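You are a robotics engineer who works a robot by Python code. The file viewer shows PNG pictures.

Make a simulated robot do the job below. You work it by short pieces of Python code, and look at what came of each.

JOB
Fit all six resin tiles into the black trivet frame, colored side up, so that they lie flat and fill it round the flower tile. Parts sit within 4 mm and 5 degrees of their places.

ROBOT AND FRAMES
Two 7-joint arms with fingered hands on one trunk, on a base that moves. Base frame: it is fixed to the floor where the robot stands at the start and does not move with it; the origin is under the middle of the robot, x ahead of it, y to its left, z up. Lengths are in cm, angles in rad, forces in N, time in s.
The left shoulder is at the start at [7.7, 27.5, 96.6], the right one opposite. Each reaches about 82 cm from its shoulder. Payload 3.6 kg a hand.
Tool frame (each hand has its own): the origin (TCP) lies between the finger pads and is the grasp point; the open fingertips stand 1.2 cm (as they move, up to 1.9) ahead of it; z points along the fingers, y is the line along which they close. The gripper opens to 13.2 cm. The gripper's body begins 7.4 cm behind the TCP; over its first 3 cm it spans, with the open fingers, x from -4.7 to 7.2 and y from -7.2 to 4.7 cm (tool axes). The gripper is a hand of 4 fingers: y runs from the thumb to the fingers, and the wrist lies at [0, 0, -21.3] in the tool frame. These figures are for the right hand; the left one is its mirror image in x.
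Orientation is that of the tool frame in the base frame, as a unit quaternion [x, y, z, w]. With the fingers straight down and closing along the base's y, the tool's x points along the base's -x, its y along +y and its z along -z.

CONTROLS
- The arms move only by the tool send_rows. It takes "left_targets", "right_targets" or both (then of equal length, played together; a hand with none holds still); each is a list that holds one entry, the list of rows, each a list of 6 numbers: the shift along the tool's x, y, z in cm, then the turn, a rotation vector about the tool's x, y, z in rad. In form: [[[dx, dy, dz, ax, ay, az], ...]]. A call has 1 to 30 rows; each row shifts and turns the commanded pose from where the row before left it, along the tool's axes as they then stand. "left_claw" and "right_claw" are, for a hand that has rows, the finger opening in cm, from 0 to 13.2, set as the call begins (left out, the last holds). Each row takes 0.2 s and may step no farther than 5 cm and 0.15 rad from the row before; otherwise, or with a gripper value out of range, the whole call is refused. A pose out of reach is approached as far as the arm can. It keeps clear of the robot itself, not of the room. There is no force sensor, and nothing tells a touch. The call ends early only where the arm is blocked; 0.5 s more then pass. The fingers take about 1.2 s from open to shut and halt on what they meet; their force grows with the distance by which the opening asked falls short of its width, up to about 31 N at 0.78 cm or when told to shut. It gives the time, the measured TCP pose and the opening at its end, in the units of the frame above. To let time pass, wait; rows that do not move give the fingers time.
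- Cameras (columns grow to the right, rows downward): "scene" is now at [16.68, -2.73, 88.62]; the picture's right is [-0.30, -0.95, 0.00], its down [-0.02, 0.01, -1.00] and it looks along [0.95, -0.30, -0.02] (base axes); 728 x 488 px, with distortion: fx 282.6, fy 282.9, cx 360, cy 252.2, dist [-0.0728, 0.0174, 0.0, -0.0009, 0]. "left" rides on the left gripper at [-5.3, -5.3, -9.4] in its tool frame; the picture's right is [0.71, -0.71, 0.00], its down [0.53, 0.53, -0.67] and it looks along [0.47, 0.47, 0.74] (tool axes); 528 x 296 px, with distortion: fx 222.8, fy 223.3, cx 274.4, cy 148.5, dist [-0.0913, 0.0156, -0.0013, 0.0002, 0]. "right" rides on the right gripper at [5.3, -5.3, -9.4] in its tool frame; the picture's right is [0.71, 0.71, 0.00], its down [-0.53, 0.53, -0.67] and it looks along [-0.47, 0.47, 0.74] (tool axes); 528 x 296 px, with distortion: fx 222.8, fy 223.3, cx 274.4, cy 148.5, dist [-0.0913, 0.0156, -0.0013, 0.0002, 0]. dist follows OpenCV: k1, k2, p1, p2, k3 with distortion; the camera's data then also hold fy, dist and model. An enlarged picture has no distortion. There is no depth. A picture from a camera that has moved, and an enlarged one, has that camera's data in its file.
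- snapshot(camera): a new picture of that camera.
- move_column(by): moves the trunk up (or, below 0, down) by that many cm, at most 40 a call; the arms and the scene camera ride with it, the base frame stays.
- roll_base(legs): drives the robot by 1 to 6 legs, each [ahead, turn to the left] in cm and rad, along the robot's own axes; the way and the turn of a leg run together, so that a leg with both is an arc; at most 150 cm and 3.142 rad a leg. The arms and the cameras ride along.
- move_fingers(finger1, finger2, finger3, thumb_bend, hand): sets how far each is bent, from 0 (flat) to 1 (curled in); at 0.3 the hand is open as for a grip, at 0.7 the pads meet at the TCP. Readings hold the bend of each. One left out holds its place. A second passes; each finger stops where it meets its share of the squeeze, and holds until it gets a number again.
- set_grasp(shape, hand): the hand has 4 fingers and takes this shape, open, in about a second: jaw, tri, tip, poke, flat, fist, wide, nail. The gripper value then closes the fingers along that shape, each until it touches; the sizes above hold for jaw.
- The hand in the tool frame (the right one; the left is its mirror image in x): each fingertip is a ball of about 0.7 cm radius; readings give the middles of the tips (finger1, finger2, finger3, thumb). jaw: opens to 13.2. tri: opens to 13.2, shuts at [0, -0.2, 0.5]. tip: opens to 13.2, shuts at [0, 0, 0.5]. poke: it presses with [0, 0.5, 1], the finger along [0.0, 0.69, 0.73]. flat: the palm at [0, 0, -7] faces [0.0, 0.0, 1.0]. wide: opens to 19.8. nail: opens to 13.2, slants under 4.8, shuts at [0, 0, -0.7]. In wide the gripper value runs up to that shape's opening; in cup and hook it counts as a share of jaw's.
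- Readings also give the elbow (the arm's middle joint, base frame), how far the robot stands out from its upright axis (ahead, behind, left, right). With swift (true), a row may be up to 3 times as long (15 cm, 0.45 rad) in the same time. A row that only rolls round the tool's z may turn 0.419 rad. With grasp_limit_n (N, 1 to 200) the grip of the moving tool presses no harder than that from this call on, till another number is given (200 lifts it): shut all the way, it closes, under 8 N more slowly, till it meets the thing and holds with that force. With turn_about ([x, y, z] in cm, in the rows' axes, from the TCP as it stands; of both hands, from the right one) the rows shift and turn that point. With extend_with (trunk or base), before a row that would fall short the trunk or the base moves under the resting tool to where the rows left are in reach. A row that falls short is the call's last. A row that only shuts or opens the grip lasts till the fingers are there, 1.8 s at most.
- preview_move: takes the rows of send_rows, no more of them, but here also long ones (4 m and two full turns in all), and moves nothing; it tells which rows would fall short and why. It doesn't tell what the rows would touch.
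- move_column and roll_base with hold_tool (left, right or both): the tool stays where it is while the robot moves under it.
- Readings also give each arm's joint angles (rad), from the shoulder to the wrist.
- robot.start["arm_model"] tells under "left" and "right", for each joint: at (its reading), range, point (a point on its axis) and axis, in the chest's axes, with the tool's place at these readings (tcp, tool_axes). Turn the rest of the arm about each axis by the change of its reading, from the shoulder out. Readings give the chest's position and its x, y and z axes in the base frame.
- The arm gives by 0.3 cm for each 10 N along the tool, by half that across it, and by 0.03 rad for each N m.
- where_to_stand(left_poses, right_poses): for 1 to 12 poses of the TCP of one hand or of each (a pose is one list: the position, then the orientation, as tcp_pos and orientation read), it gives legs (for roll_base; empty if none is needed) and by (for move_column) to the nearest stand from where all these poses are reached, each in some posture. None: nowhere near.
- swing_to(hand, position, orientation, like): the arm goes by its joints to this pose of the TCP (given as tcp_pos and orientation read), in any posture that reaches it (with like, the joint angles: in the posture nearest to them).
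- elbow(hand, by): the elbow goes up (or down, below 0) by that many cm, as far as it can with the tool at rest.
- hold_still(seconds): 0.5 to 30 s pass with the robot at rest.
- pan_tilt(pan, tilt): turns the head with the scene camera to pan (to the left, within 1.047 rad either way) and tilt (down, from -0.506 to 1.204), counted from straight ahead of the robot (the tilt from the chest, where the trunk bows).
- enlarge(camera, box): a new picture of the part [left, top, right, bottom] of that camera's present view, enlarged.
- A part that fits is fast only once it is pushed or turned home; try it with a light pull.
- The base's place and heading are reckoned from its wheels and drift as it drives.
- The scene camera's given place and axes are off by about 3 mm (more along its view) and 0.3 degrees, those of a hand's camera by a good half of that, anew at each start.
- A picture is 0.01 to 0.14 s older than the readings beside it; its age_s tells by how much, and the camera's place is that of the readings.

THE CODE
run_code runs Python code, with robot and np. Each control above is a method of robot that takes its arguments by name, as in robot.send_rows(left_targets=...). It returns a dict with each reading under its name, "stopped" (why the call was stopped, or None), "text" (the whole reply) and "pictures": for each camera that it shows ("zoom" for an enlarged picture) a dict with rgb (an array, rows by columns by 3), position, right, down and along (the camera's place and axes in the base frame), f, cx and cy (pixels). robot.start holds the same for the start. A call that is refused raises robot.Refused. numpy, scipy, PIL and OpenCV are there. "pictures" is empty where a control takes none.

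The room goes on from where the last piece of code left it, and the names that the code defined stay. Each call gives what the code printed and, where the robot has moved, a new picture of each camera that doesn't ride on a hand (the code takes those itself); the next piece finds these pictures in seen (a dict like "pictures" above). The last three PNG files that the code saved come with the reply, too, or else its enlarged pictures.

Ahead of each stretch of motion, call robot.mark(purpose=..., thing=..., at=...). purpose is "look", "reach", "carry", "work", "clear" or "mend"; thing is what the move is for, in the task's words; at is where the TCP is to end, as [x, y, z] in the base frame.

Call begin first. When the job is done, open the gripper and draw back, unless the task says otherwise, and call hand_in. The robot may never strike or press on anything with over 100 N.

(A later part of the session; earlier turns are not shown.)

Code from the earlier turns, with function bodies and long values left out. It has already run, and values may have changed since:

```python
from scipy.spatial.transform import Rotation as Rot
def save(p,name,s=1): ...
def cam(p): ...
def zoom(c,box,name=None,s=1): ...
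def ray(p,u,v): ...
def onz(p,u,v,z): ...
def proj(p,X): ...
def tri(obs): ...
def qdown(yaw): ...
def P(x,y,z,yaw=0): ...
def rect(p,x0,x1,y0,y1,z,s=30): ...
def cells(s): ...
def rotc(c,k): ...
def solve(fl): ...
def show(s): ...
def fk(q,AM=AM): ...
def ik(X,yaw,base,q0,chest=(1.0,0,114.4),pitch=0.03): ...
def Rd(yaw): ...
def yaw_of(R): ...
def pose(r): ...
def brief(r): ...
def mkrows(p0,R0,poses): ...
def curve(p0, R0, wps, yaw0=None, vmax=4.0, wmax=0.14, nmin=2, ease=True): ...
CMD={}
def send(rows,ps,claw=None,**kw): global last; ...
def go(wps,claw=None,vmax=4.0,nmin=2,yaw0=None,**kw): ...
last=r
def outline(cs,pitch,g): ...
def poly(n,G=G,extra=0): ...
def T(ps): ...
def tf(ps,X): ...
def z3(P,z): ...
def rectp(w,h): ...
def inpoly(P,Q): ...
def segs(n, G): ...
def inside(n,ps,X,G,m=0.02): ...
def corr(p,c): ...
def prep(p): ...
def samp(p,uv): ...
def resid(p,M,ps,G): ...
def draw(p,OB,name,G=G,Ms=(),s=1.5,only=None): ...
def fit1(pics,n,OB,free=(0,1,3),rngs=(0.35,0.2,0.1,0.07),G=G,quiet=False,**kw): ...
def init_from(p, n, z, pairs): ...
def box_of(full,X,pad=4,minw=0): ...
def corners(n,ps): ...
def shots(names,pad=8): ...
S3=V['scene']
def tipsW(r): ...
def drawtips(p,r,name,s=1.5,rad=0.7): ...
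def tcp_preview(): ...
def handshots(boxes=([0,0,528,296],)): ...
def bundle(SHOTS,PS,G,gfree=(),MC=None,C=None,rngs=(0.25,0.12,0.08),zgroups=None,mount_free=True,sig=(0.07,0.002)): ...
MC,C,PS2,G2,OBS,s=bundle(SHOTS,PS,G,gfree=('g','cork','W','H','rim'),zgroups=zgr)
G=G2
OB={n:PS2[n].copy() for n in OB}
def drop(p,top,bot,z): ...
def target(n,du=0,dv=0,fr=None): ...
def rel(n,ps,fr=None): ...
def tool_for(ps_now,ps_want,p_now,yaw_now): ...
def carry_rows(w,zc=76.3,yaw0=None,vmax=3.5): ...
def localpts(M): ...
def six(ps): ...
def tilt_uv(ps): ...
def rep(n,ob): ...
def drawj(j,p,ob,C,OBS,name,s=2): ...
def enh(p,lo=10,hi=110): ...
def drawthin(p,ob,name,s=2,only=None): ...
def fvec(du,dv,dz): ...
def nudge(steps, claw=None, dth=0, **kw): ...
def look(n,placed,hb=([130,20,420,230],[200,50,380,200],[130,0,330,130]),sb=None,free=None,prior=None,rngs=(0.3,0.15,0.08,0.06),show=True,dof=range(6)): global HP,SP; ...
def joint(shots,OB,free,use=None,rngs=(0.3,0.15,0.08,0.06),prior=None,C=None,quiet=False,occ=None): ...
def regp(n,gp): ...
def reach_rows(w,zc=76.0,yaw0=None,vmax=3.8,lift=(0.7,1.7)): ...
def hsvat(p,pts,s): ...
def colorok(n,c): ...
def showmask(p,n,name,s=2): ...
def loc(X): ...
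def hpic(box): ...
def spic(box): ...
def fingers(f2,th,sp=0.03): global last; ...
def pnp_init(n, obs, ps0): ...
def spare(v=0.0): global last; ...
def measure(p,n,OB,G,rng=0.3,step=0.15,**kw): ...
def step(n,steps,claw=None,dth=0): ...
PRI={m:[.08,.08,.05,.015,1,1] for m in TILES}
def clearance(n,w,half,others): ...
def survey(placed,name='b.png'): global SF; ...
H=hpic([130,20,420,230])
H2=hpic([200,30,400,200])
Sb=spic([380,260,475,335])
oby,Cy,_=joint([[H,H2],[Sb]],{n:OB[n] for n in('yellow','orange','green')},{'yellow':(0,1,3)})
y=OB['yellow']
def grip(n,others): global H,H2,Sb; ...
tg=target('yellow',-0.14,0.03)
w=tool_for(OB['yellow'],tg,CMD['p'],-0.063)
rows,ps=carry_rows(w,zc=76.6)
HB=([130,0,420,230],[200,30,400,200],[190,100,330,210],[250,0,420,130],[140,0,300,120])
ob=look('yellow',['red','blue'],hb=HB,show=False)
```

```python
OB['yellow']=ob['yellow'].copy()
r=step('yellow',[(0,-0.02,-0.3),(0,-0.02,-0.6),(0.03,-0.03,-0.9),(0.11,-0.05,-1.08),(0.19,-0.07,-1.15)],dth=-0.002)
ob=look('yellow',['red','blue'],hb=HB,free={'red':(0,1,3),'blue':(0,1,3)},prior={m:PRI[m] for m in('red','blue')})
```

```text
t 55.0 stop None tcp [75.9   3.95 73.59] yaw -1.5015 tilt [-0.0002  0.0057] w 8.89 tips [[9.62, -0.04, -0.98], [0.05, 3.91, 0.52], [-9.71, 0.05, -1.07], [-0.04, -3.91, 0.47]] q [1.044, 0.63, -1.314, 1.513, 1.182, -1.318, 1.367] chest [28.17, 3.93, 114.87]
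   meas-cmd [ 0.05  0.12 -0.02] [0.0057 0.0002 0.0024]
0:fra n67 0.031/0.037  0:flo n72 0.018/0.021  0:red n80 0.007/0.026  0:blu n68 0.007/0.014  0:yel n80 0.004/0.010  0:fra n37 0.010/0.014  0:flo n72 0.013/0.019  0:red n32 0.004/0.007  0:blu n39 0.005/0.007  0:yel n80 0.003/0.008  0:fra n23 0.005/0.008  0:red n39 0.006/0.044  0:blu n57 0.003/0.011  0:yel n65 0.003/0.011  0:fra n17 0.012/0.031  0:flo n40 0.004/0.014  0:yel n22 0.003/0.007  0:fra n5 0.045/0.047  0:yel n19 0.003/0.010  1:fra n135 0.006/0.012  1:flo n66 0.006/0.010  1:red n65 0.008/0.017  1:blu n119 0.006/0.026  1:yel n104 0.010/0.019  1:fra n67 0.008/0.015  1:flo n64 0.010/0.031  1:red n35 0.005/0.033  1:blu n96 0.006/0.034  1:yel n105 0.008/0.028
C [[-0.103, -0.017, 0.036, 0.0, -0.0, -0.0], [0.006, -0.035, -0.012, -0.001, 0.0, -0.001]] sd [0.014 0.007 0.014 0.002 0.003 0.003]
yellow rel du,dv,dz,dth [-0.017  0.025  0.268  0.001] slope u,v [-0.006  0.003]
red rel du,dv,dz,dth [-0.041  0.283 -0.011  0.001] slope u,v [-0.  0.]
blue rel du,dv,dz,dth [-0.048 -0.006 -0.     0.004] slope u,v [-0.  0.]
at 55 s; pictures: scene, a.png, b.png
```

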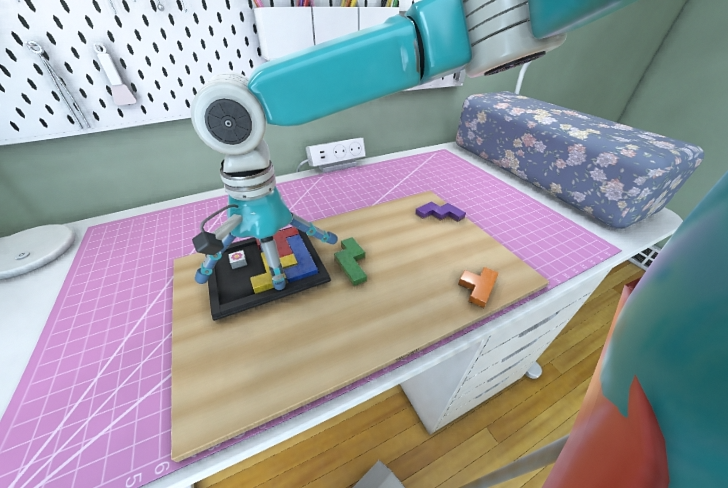

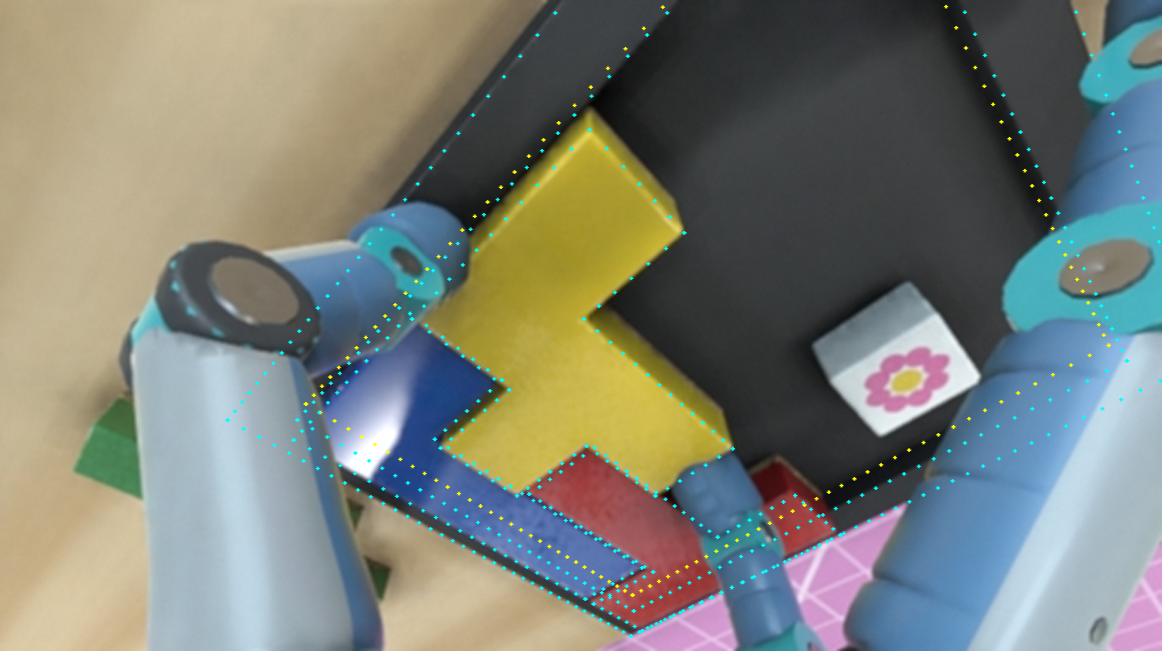

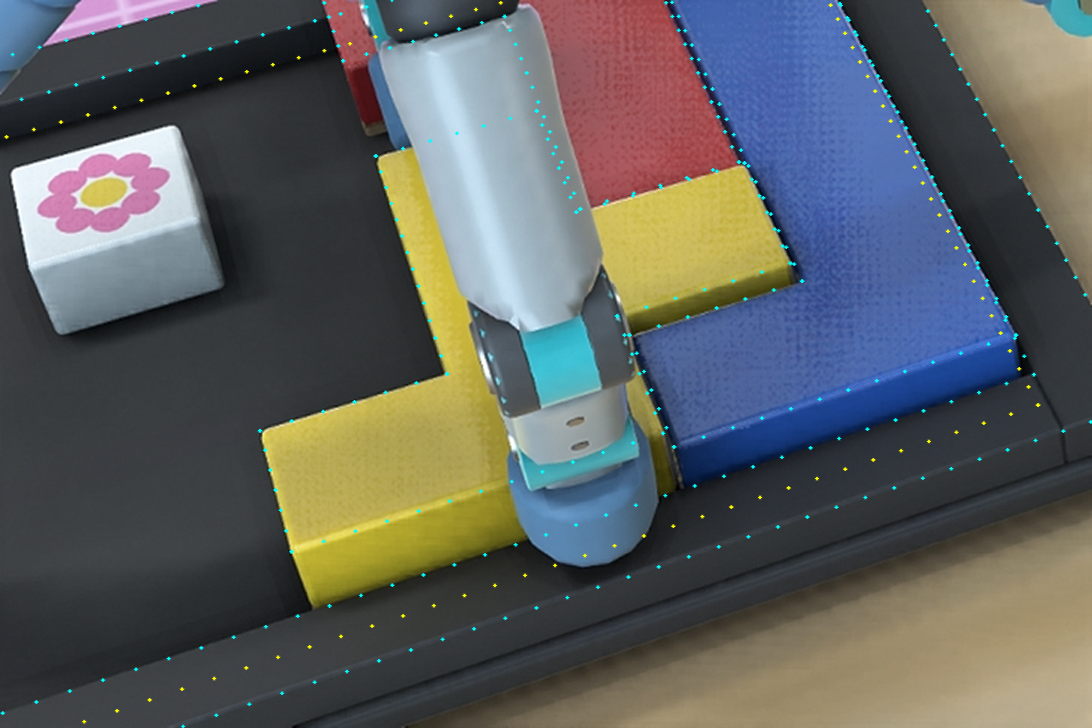

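```python
OB['yellow']=ob['yellow'].copy()
r=step('yellow',[(0.06,-0.07,-0.02)])
robot.mark(purpose='clear',thing='yellow tile',at=[float(CMD['p'][0]),float(CMD['p'][1]),75.5])
r=nudge([(0,0,0)],claw=7.6)
Sq=spic([235,230,325,295]);save(Sq,'c.png',1.2)
OB['yellow']=target('yellow')
```

```text
t 55.3 stop None tcp [75.82  3.87 73.53] yaw -1.4986 tilt [-0.0002  0.0057] w 8.89 tips [[9.62, -0.04, -0.98], [0.05, 3.91, 0.52], [-9.71, 0.05, -1.07], [-0.04, -3.91, 0.47]] q [1.044, 0.632, -1.314, 1.517, 1.18, -1.318, 1.368] chest [28.17, 3.93, 114.87]
   meas-cmd [ 0.03  0.1  -0.06] [0.0057 0.0002 0.0052]
t 56.3 stop None tcp [75.82  3.86 73.54] yaw -1.5015 tilt [0.0013 0.0043] w 7.47 tips [[9.62, -0.04, -0.98], [-0.08, 4.5, 0.52], [-9.65, -0.02, -1.01], [-0.04, -4.44, 0.48]] q [1.044, 0.632, -1.314, 1.517, 1.18, -1.318, 1.368] chest [28.17, 3.93, 114.87]
   meas-cmd [ 0.03  0.09 -0.05] [ 0.0043 -0.0013  0.0024]
at 56 s; pictures: scene, c.png
```

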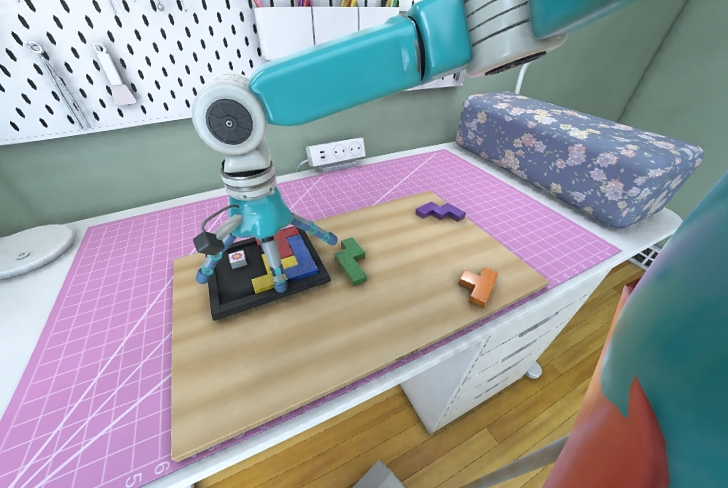

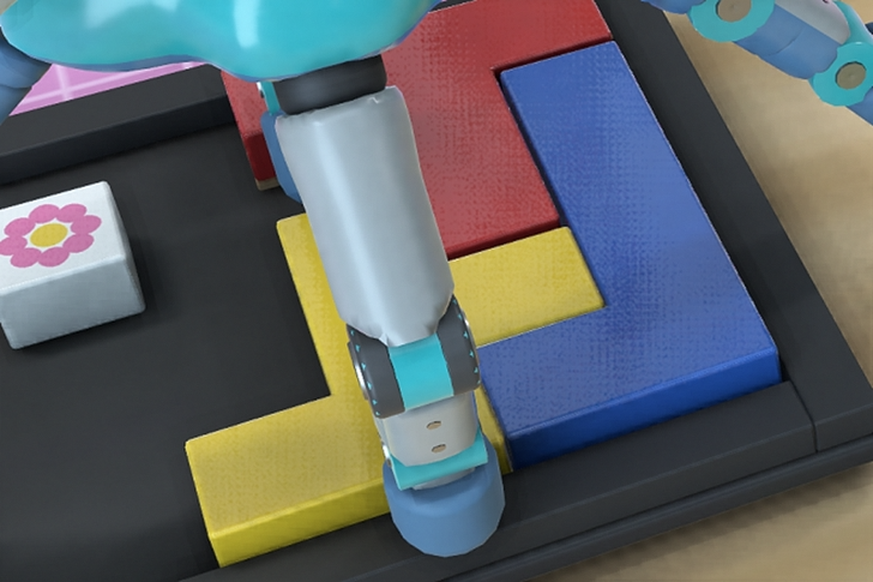

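```python
regp('green',(1.83,3.5))
g=OB['green'];yaw=g[3]-np.pi/2;yd=Rd(yaw).apply([0,1,0])
w=[*(g[:2]-0.2*yd[:2]),74.2,yaw]
Rf,tfr=T(OB['frame'])
for lat in(-0.9,0,0.9):
    X=tf(g,[lat,2.345,0])[0];print('gap to frame',((X-tfr)@Rf)[0]-(G['W']/2+G['rim']))
CMD['p']=CMD['p']+np.array([0.03,0.08,-0.04])
r=nudge([(0,0,0.6),(0,0,1.5)])
rows,ps=reach_rows(w,lift=(0.7,),zc=76.0);print(len(rows),robot.preview_move(right_targets=[rows])['text'])
robot.mark(purpose='reach',thing='green tile',at=[float(w[0]),float(w[1]),72.2])
r=send(rows,ps,claw=5.7)
ob,C_,OBS=survey(['red','blue','yellow'])
H=hpic([130,0,420,230]);H2=hpic([200,30,400,200]);Sb=spic([300,215,400,295])
obg,Cg,_=joint([[H,H2],[Sb]],{n:OB[n] for n in('green','frame','blue','red')},{'green':(0,1,3)});print(obg['green'],OB['green'])
drawthin(corr(H,Cg[0]),obg,'a.png',2);drawtips(corr(Sb,Cg[1]),last,'c.png')
```

```text
gap to frame 2.6945469943265827
gap to frame 2.6516975018987026
gap to frame 2.6088480094708206
t 57.1 stop None tcp [75.78  3.76 75.07] yaw -1.5015 tilt [0.0025 0.0086] w 7.48 tips [[9.56, -0.06, -0.91], [-0.08, 4.5, 0.52], [-9.33, 0.02, -0.82], [-0.04, -4.44, 0.48]] q [1.058, 0.653, -1.299, 1.553, 1.196, -1.344, 1.381] chest [28.16, 3.92, 114.87]
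   meas-cmd [-0.04 -0.09  0.02] [ 0.0086 -0.0025  0.0024]
14 every row is in reach
right fingertips at the last pose, as now bent (base frame): [[65.7, -9.6, 75.1], [74.7, -4.1, 73.7], [84.6, -7.4, 75.0], [75.7, -12.9, 73.7]]
t 60.5 stop None tcp [75.35 -8.48 74.16] yaw 0.1181 tilt [0.0019 0.0021] w 5.48 tips [[9.5, 0.0, -0.75], [0.1, 3.45, 0.52], [-9.38, -0.09, -0.76], [0.05, -3.47, 0.54]] q [1.054, 1.011, -1.489, 1.812, 1.241, -1.134, -0.264] chest [28.16, 3.93, 114.83]
   meas-cmd [ 0.09  0.04 -0.04] [ 0.0021 -0.0019  0.0016]
0:fra n202 0.005/0.009  0:flo n66 0.008/0.013  0:red n123 0.012/0.020  0:blu n117 0.006/0.013  0:yel n128 0.008/0.013  0:fra n65 0.001/0.006  0:flo n22 0.015/0.033  0:red n137 0.005/0.029  0:blu n114 0.002/0.018  0:yel n81 0.003/0.004  0:fra n38 0.005/0.009  0:red n42 0.026/0.040  0:blu n84 0.007/0.023  0:yel n117 0.005/0.025  0:fra n96 0.006/0.011  0:flo n65 0.006/0.029  0:red n46 0.030/0.039  0:yel n101 0.004/0.019  0:fra n91 0.007/0.009  0:flo n11 0.013/0.013  0:yel n66 0.009/0.029
C [[0.033, -0.055, -0.016, -0.001, -0.0, -0.001]] sd [0.01  0.007 0.002 0.01  0.007 0.001]
red rel du,dv,dz,dth [-0.035  0.072 -0.011  0.003] slope u,v [-0.  0.]
blue rel du,dv,dz,dth [-0.024 -0.029 -0.     0.002] slope u,v [-0.  0.]
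yellow rel du,dv,dz,dth [ 0.044 -0.098 -0.     0.002] slope u,v [-0.  0.]
flower rel du,dv,dz,dth [-0.002 -0.028 -0.    -0.001] slope u,v [-0.  0.]
0:gre n104 0.017/0.030  0:fra n40 0.004/0.008  0:blu n108 0.030/0.040  0:red n28 0.014/0.023  0:gre n96 0.012/0.032  0:fra n20 0.031/0.033  0:blu n17 0.017/0.025  1:gre n137 0.014/0.028  1:fra n42 0.010/0.013  1:blu n99 0.018/0.026  1:red n23 0.004/0.009
C [[-0.05, 0.048, 0.115, 0.003, -0.001, -0.001], [-0.053, -0.022, -0.121, -0.001, 0.002, -0.0]] sd [0.017 0.012 0.002]
[75.22077226 -8.33619791 71.91537483  1.68899382  0.          0.        ] [75.235008   -8.32533744 71.91537483  1.68730759]
at 60 s; pictures: scene, b.png, a.png, c.png
```

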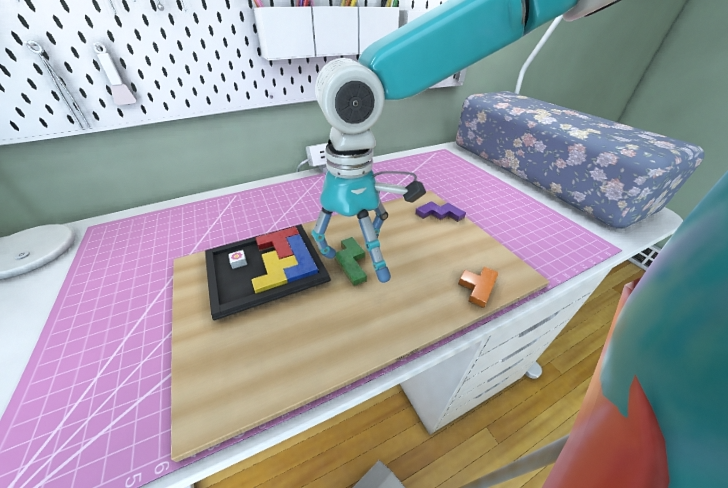

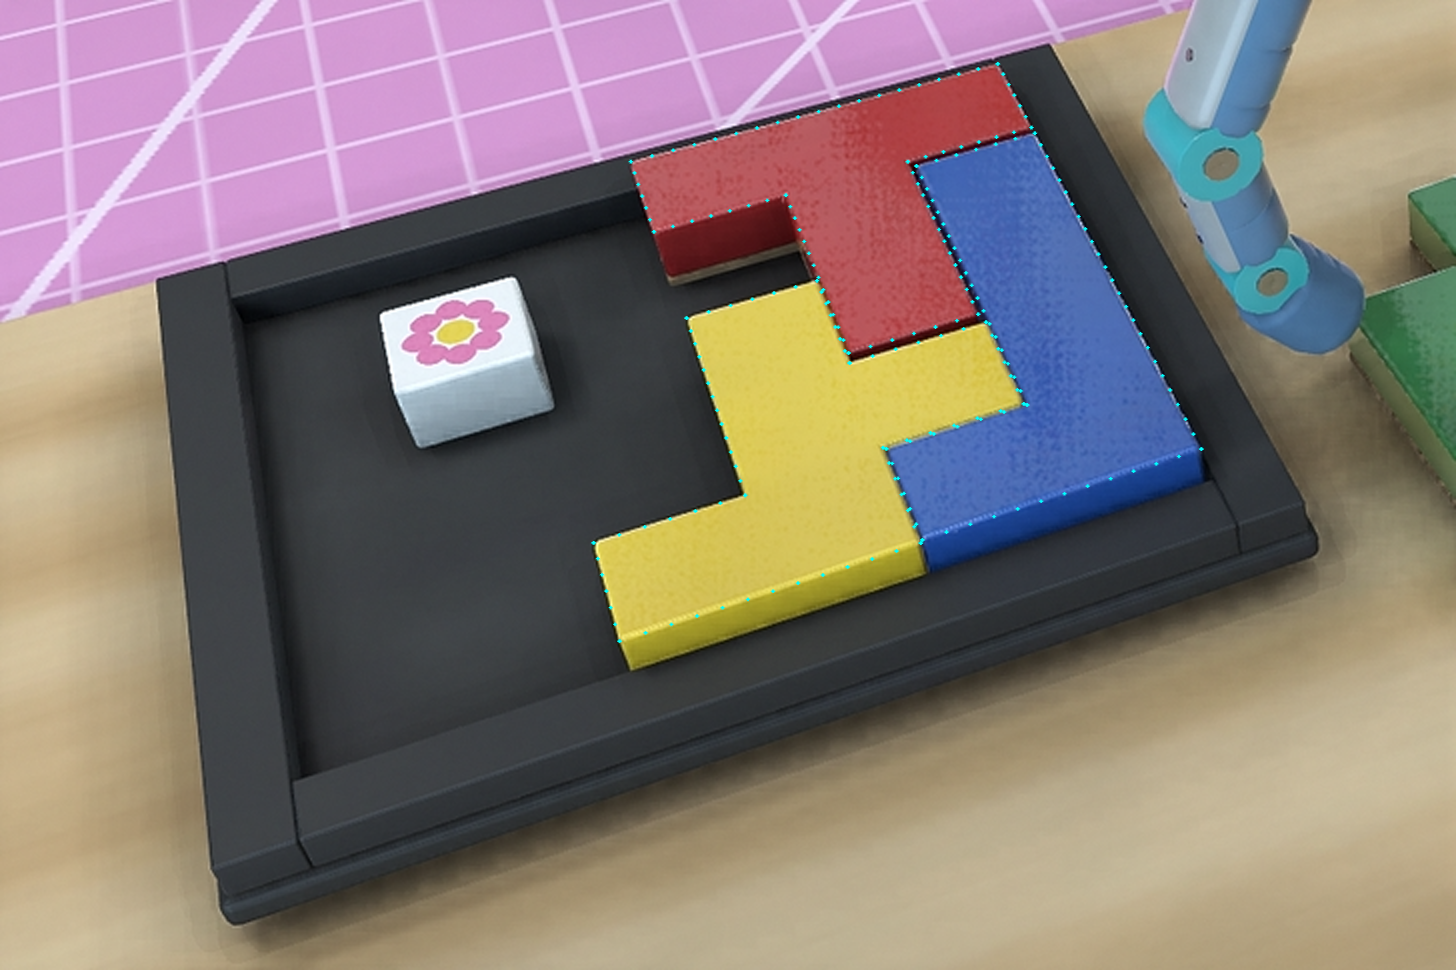

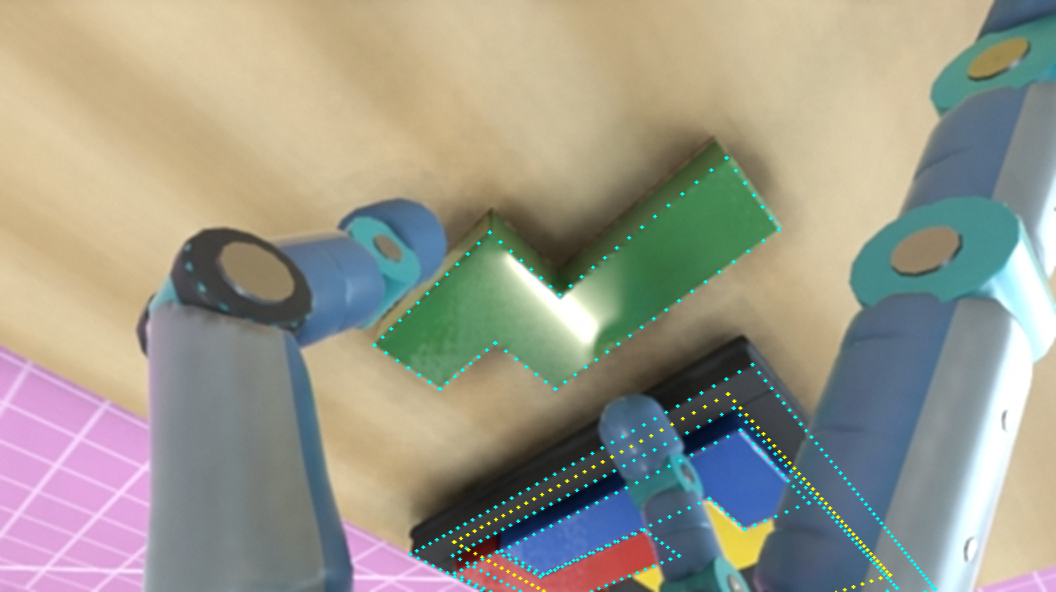

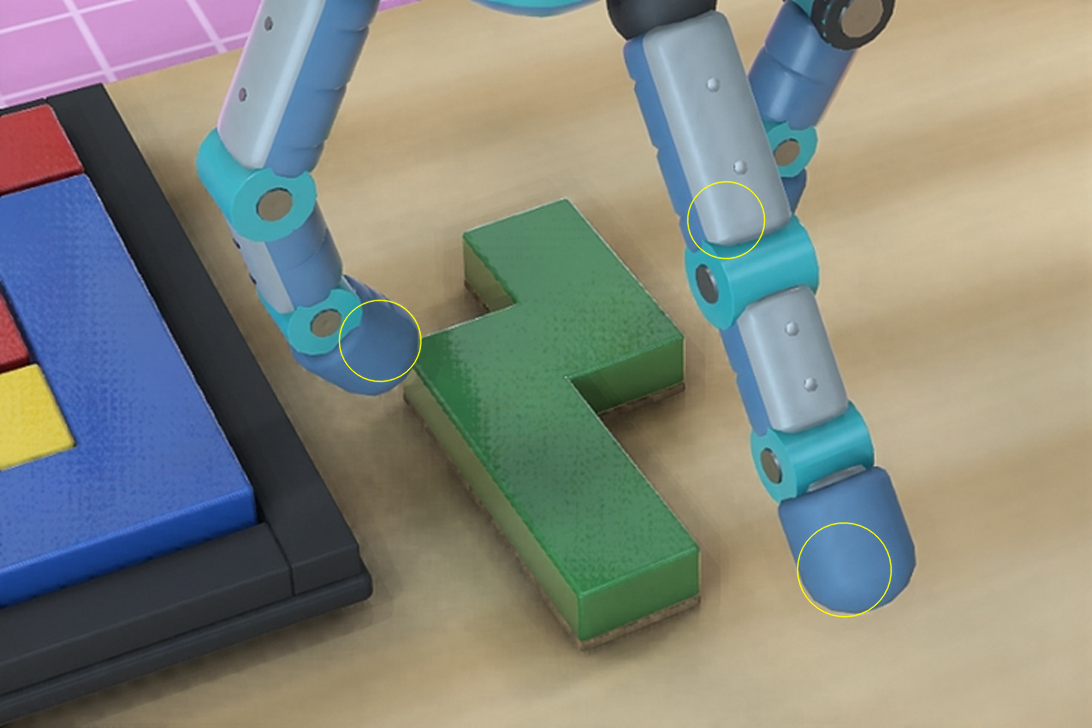

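```python
for m in('red','blue','yellow'): OB[m]=ob[m][:4].copy()
OB['green']=obg['green'][:4].copy()
print(tcp_preview()[[1,3]].mean(0),CMD['p'])
r=go([(CMD['p'][0]-0.05,CMD['p'][1]+0.04,73.4,yaw),(CMD['p'][0]-0.05,CMD['p'][1]+0.04,72.22,yaw)],vmax=0.8)
ob=grip('green',['frame','blue','red'])
```

```text
[75.2  -8.5  73.65] [75.25825757 -8.52398149 74.2       ]
t 61.7 stop None tcp [75.26 -8.42 72.18] yaw 0.1181 tilt [-0.0001  0.002 ] w 5.48 tips [[9.5, 0.0, -0.75], [0.1, 3.45, 0.52], [-9.38, -0.09, -0.76], [0.05, -3.47, 0.54]] q [1.026, 0.977, -1.497, 1.765, 1.216, -1.107, -0.272] chest [28.16, 3.93, 114.83]
   meas-cmd [ 0.05  0.06 -0.04] [0.002  0.0001 0.0016]
t 63.2 stop None tcp [75.27 -8.39 72.18] yaw 0.1181 tilt [-0.0001  0.002 ] w 4.25 tips [[8.45, 0.07, 0.04], [-0.03, 2.92, 0.48], [-8.52, -0.05, -0.05], [-0.01, -2.61, 0.42]] q [1.026, 0.977, -1.497, 1.765, 1.216, -1.107, -0.272] chest [28.17, 3.93, 114.82]
   meas-cmd [ 0.06  0.09 -0.04] [0.002  0.0001 0.0016]
[0.17, 0.57, 0.17, 0.58]
t 64.2 stop None tcp [75.27 -8.39 72.19] yaw 0.1181 tilt [-0.0001  0.002 ] w 7.93 tips [[9.08, 0.05, -0.48], [-0.03, 2.92, 0.48], [-9.73, 0.05, -1.06], [-0.01, -2.61, 0.42]] q [1.026, 0.977, -1.497, 1.765, 1.216, -1.107, -0.272] chest [28.17, 3.93, 114.82]
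   bend [0.12, 0.57, 0.05, 0.58] fingers
0:gre n130 0.012/0.044  0:fra n27 0.003/0.006  0:blu n41 0.023/0.028  0:gre n116 0.012/0.034  0:fra n8 0.017/0.018  0:blu n7 0.012/0.018  1:gre n129 0.012/0.033  1:fra n55 0.002/0.005  1:blu n124 0.005/0.018  1:red n61 0.003/0.007
C [[0.017, -0.023, -0.008, 0.001, 0.001, -0.0], [0.008, -0.025, 0.006, -0.001, 0.0, -0.0]] sd [0.02  0.015 0.016 0.002 0.006 0.003]
[ 7.5232e+01 -8.2380e+00  7.1993e+01  1.6930e+00 -1.1000e-02 -9.0000e-03] [ 0.008 -0.012] was [75.221 -8.336 71.915  1.689]
at 64 s; pictures: scene, a.png, b.png
```

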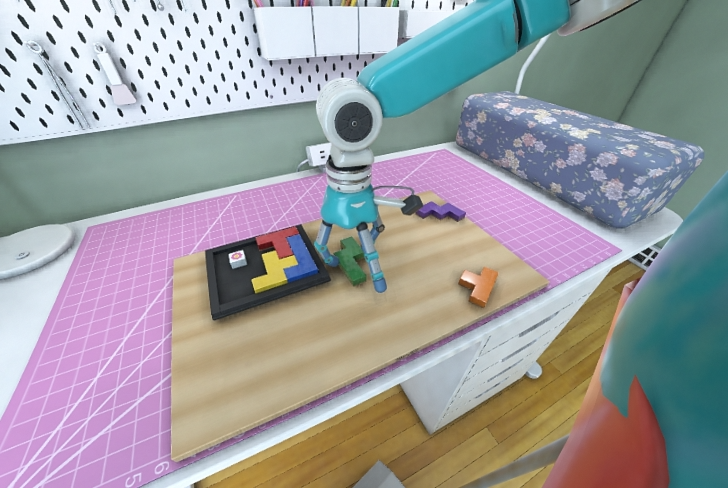

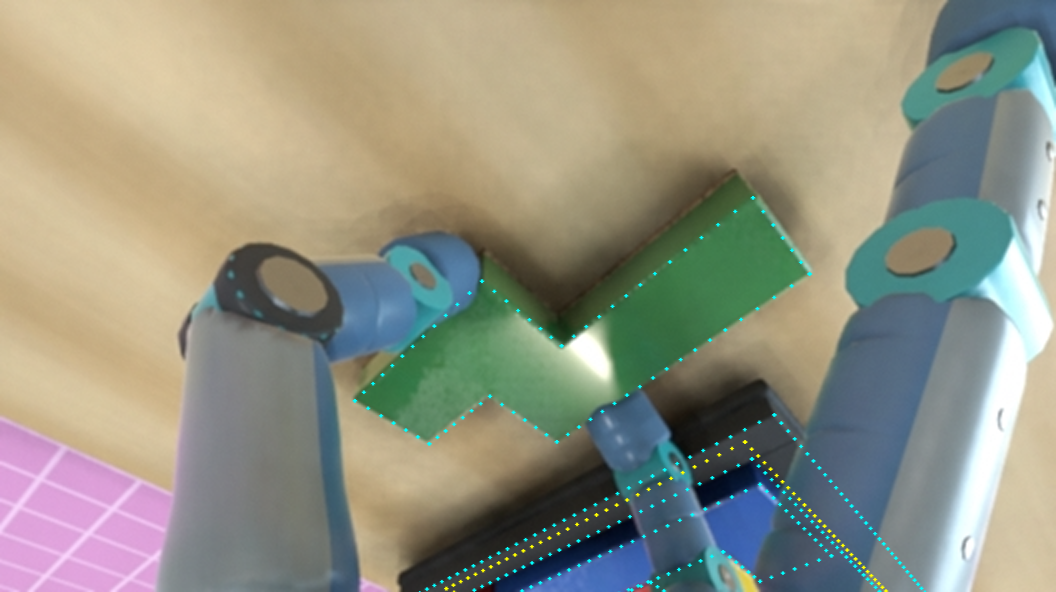

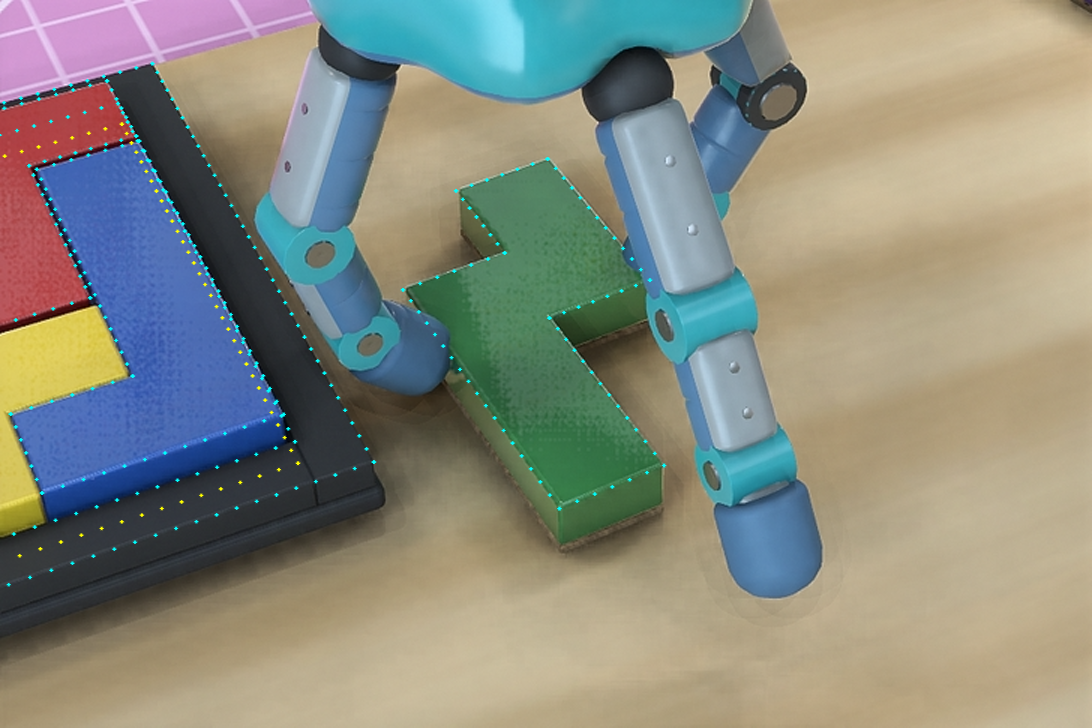

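```python
OB['green']=ob['green'][:4].copy()
CMD['p']=np.array([75.23,-8.43,72.2]);CMD['R']=Rot.from_rotvec([0.002,0,0])*Rd(0.117)
tg=target('green',-0.02,-0.01);tg[2]+=1.8
w=tool_for(OB['green'],tg,CMD['p'],0.117);print(tg,w)
robot.mark(purpose='carry',thing='green tile',at=[float(w[0]),float(w[1]),float(w[2]-1.5)])
def carry_rows(w,zc=76.6,yaw0=None,vmax=3.5,lift=(0.5,1.3,2.3,3.3)):
    p0=CMD['p'].copy();y0=yaw_of(CMD['R']) if yaw0 is None else yaw0
    a=[(p0+[0,0,dz],CMD['R']) for dz in lift]
    p1=a[-1][0];w=np.array(w);d=w[:2]-p1[:2];D=np.linalg.norm(d);dy=w[3]-y0
    f1=min(0.3,3/D);f2=1-min(0.3,2.5/D)
    rows,ps=curve(p1,CMD['R'],[(*(p1[:2]+f1*d),zc,y0+f1*dy),(*(p1[:2]+f2*d),zc,y0+f2*dy),(w[0],w[1],w[2]+0.7,w[3])],yaw0=y0,vmax=vmax)
    ps=a+ps+[(w[:3]+[0,0,0.2],Rd(w[3])),(w[:3].copy(),Rd(w[3]))]
    return mkrows(p0,CMD['R'],ps),ps
rows,ps=carry_rows(w);print(len(rows),robot.preview_move(right_targets=[rows])['text'])
r=send(rows,ps)
OB['green']=tg.copy()
ob=look('green',['red','blue','yellow'],hb=HB)
```

```text
[8.16122325e+01 7.20232087e+00 7.48913446e+01 6.88827122e-02] [81.42058436  7.21498268 75.09880146 -1.50675816]
19 every row is in reach
right fingertips at the last pose, as now bent (base frame): [[80.7, 16.2, 75.6], [84.2, 7.4, 74.6], [82.0, -2.5, 76.2], [78.7, 7.0, 74.6]]
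t 68.4 stop None tcp [81.28  7.16 75.21] yaw -1.5029 tilt [ 0.0044 -0.0041] w 7.97 tips [[9.12, -0.03, -0.47], [-0.03, 2.92, 0.48], [-9.56, 0.03, -1.05], [-0.01, -2.61, 0.42]] q [1.147, 0.497, -1.3, 1.189, 1.274, -1.319, 1.187] chest [28.15, 4.07, 114.74]
   meas-cmd [-0.14 -0.05  0.11] [-0.0041 -0.0044  0.0038]
0:fra n50 0.044/0.065  0:flo n36 0.006/0.011  0:red n60 0.008/0.018  0:blu n64 0.006/0.015  0:yel n75 0.008/0.019  0:gre n158 0.020/0.046  0:fra n25 0.033/0.037  0:flo n23 0.007/0.010  0:red n59 0.007/0.013  0:blu n13 0.003/0.009  0:yel n35 0.013/0.016  0:gre n157 0.015/0.026  0:fra n28 0.012/0.014  0:red n60 0.007/0.009  0:blu n19 0.013/0.053  0:gre n93 0.011/0.017  0:flo n30 0.005/0.016  0:gre n86 0.016/0.033  0:flo n25 0.003/0.017  0:yel n73 0.006/0.017  0:gre n26 0.012/0.033  1:fra n151 0.004/0.008  1:flo n58 0.004/0.033  1:red n78 0.005/0.010  1:blu n119 0.007/0.016  1:yel n128 0.004/0.018  1:gre n168 0.013/0.021  1:fra n24 0.005/0.007  1:flo n59 0.013/0.047  1:red n20 0.009/0.017  1:yel n35 0.008/0.014  1:gre n170 0.008/0.020
C [[-0.163, 0.006, -0.066, 0.002, 0.002, -0.0], [0.043, -0.059, -0.01, -0.001, -0.001, -0.001]] sd [0.011 0.007 0.009 0.002 0.003 0.004]
green rel du,dv,dz,dth [-0.022 -0.156  1.969  0.005] slope u,v [ 0.017 -0.   ]
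at 68 s; pictures: scene, a.png, b.png
```

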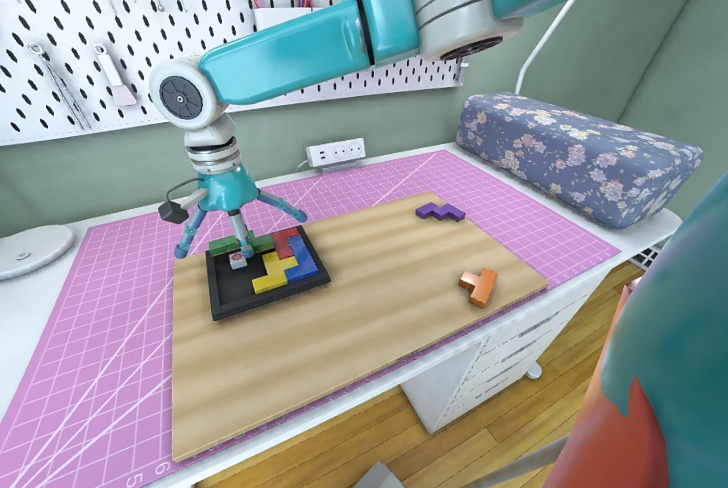

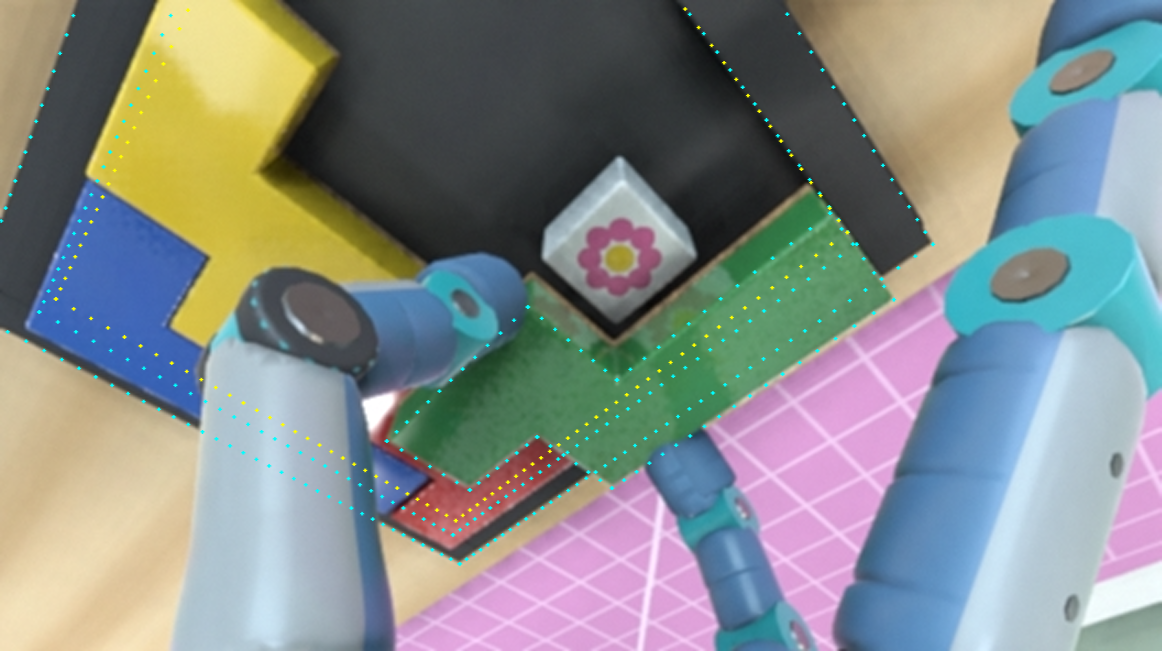

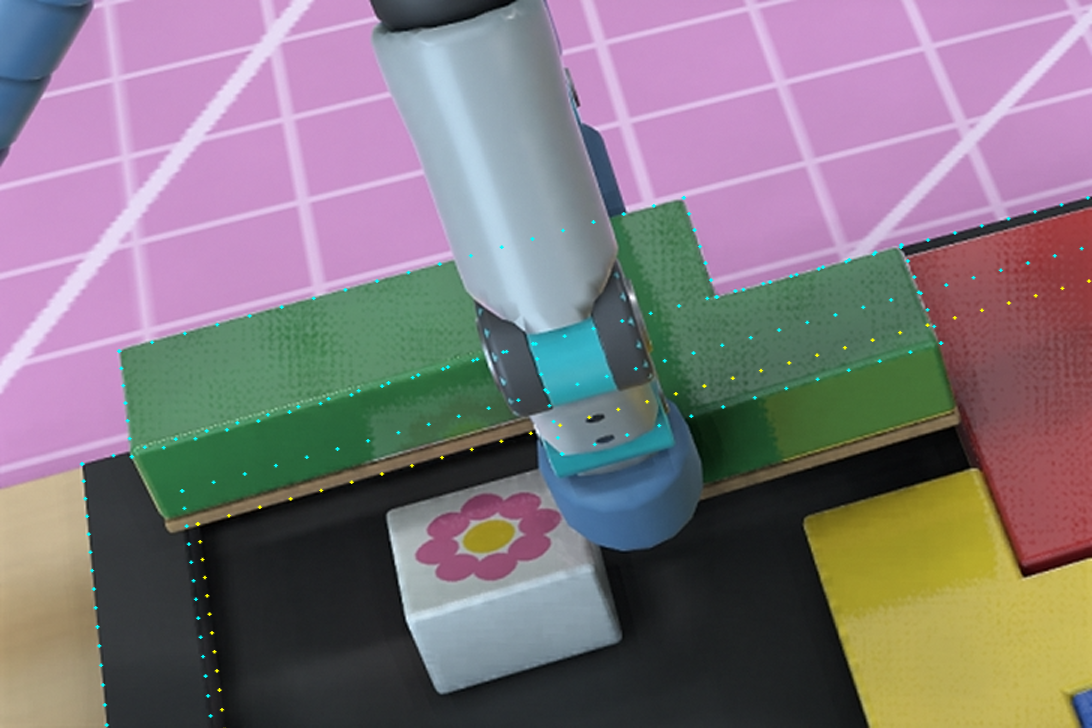

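```python
OB['green']=ob['green'].copy()
r=step('green',[(-0.01,0.09,-0.22),(-0.02,0.15,-0.45)],dth=-0.004)
ob=look('green',['red','blue','yellow'],hb=HB)
```

```text
t 69.2 stop None tcp [81.6   7.21 74.7 ] yaw -1.5114 tilt [ 0.0029 -0.0027] w 7.97 tips [[9.12, -0.03, -0.47], [-0.03, 2.92, 0.48], [-9.56, 0.03, -1.05], [-0.01, -2.61, 0.42]] q [1.141, 0.489, -1.3, 1.168, 1.272, -1.312, 1.182] chest [28.15, 4.06, 114.74]
   meas-cmd [ 0.03 -0.04  0.05] [-0.0027 -0.0029 -0.0006]
0:fra n31 0.063/0.069  0:flo n34 0.004/0.007  0:red n60 0.009/0.017  0:blu n55 0.006/0.012  0:yel n76 0.011/0.017  0:gre n151 0.022/0.036  0:fra n22 0.034/0.037  0:flo n34 0.007/0.011  0:red n54 0.007/0.016  0:blu n12 0.003/0.006  0:yel n34 0.008/0.015  0:gre n154 0.016/0.026  0:fra n28 0.011/0.014  0:red n61 0.007/0.017  0:blu n17 0.011/0.052  0:gre n90 0.009/0.021  0:flo n34 0.008/0.013  0:gre n85 0.014/0.028  0:flo n19 0.007/0.015  0:yel n60 0.006/0.018  0:gre n27 0.008/0.025  1:fra n160 0.004/0.010  1:flo n59 0.006/0.033  1:red n93 0.006/0.013  1:blu n119 0.006/0.016  1:yel n128 0.004/0.019  1:gre n169 0.014/0.026  1:fra n34 0.006/0.007  1:flo n59 0.009/0.040  1:red n36 0.008/0.009  1:yel n37 0.008/0.014  1:gre n168 0.010/0.027
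C [[-0.253, -0.052, 0.008, 0.003, 0.002, -0.0], [0.039, -0.049, -0.012, -0.001, -0.001, -0.0]] sd [0.01  0.006 0.009 0.002 0.003 0.004]
green rel du,dv,dz,dth [-0.038 -0.     1.52  -0.006] slope u,v [ 0.021 -0.006]
at 69 s; pictures: scene, a.png, b.png
```

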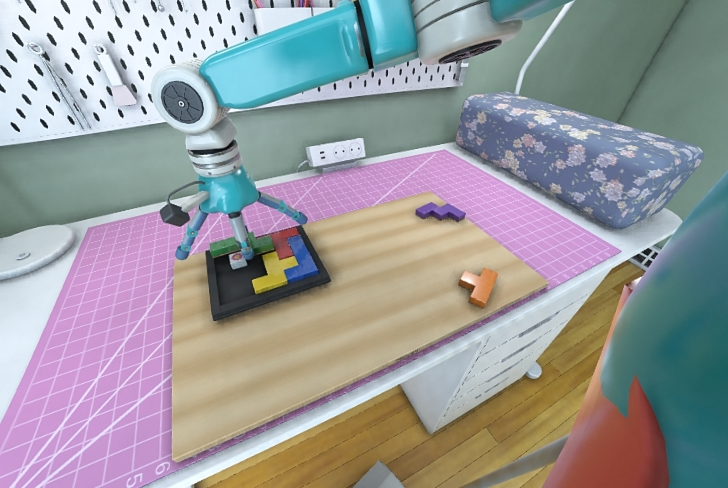

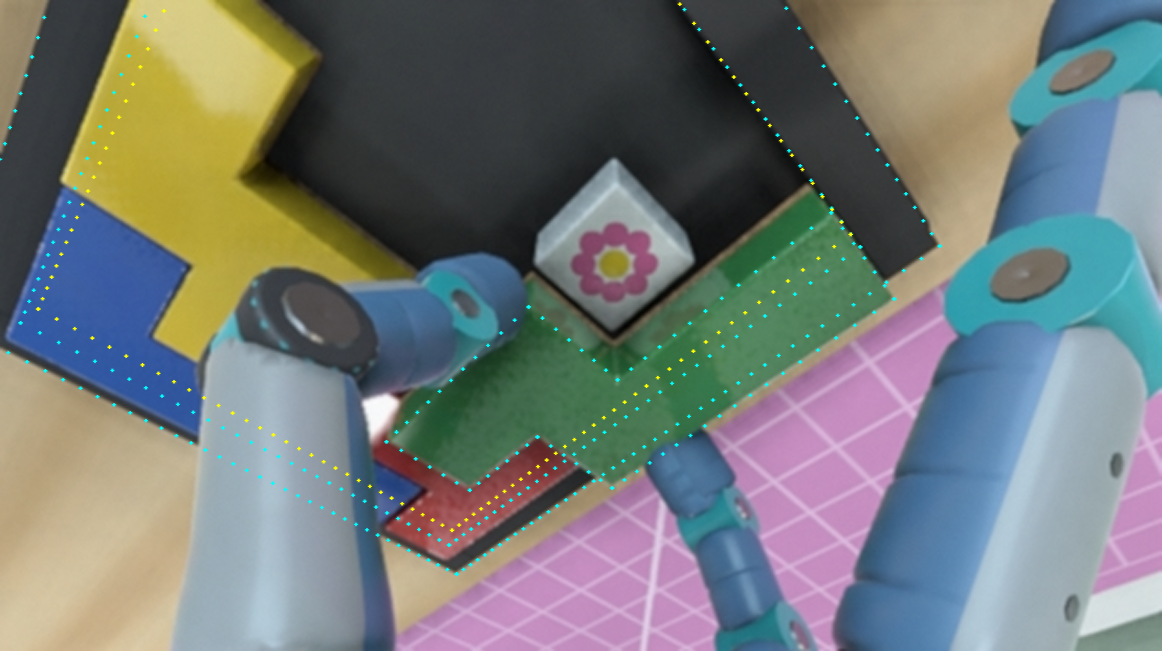

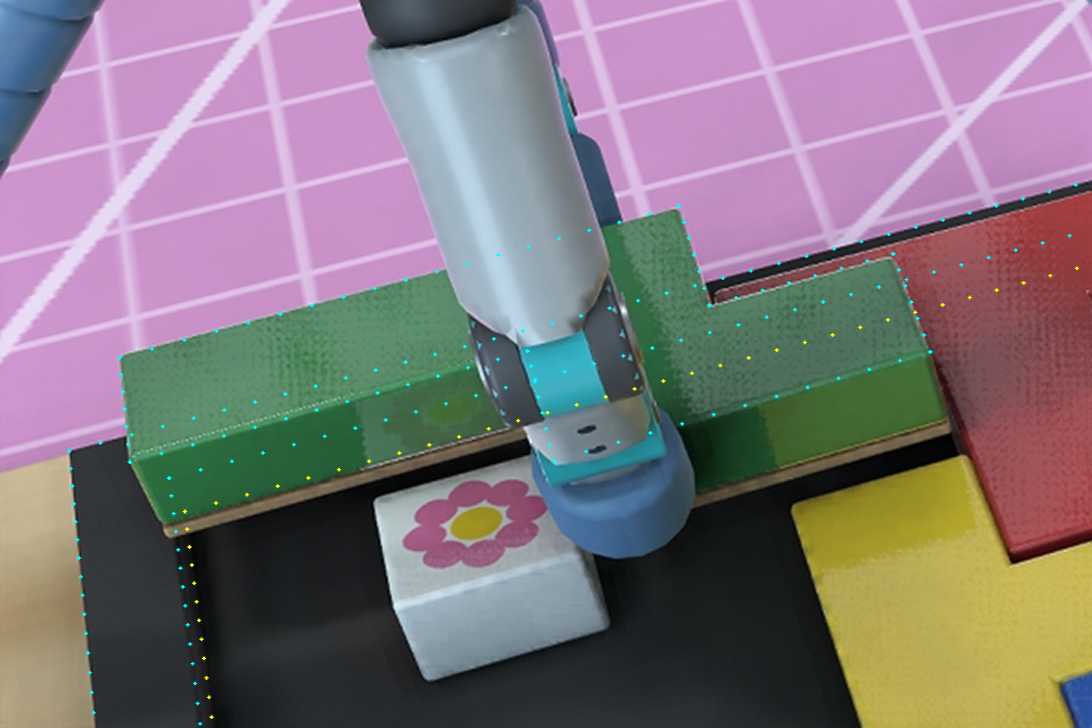

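```python
OB['green']=ob['green'].copy()
r=step('green',[(0,0,-0.2),(0,0,-0.45),(0,0,-0.7),(0,0,-0.93),(0,0,-1.1)],dth=0.002)
ob=look('green',['red','blue','yellow'],hb=HB)
```

```text
t 70.6 stop None tcp [81.66  7.24 73.59] yaw -1.5114 tilt [ 0.0015 -0.0042] w 7.97 tips [[9.12, -0.03, -0.47], [-0.03, 2.92, 0.48], [-9.56, 0.03, -1.05], [-0.01, -2.61, 0.42]] q [1.127, 0.471, -1.304, 1.138, 1.262, -1.295, 1.169] chest [28.15, 4.06, 114.74]
   meas-cmd [ 0.09 -0.01  0.04] [-0.0042 -0.0015 -0.0026]
0:fra n45 0.056/0.061  0:flo n37 0.009/0.016  0:red n62 0.018/0.036  0:blu n31 0.006/0.010  0:yel n81 0.011/0.020  0:gre n141 0.011/0.025  0:fra n32 0.028/0.031  0:flo n36 0.004/0.017  0:red n33 0.017/0.043  0:blu n9 0.008/0.010  0:yel n21 0.011/0.014  0:gre n137 0.011/0.018  0:fra n29 0.009/0.011  0:flo n22 0.004/0.007  0:red n55 0.013/0.051  0:blu n9 0.015/0.018  0:gre n78 0.004/0.010  0:fra n10 0.017/0.020  0:flo n37 0.005/0.020  0:gre n69 0.010/0.016  0:flo n29 0.008/0.021  0:yel n44 0.012/0.015  0:gre n11 0.021/0.028  1:fra n156 0.005/0.010  1:flo n53 0.009/0.014  1:red n85 0.021/0.038  1:blu n116 0.009/0.016  1:yel n128 0.005/0.019  1:gre n134 0.010/0.016  1:fra n39 0.002/0.003  1:flo n54 0.004/0.033  1:red n38 0.009/0.018  1:yel n51 0.007/0.012  1:gre n138 0.016/0.022
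C [[-0.1, -0.044, 0.097, 0.002, 0.001, 0.001], [0.065, -0.017, 0.011, -0.001, -0.001, 0.0]] sd [0.009 0.007 0.009 0.002 0.003 0.004]
green rel du,dv,dz,dth [-0.    -0.002  0.398 -0.01 ] slope u,v [0.022 0.001]
at 71 s; pictures: scene, a.png, b.png
```

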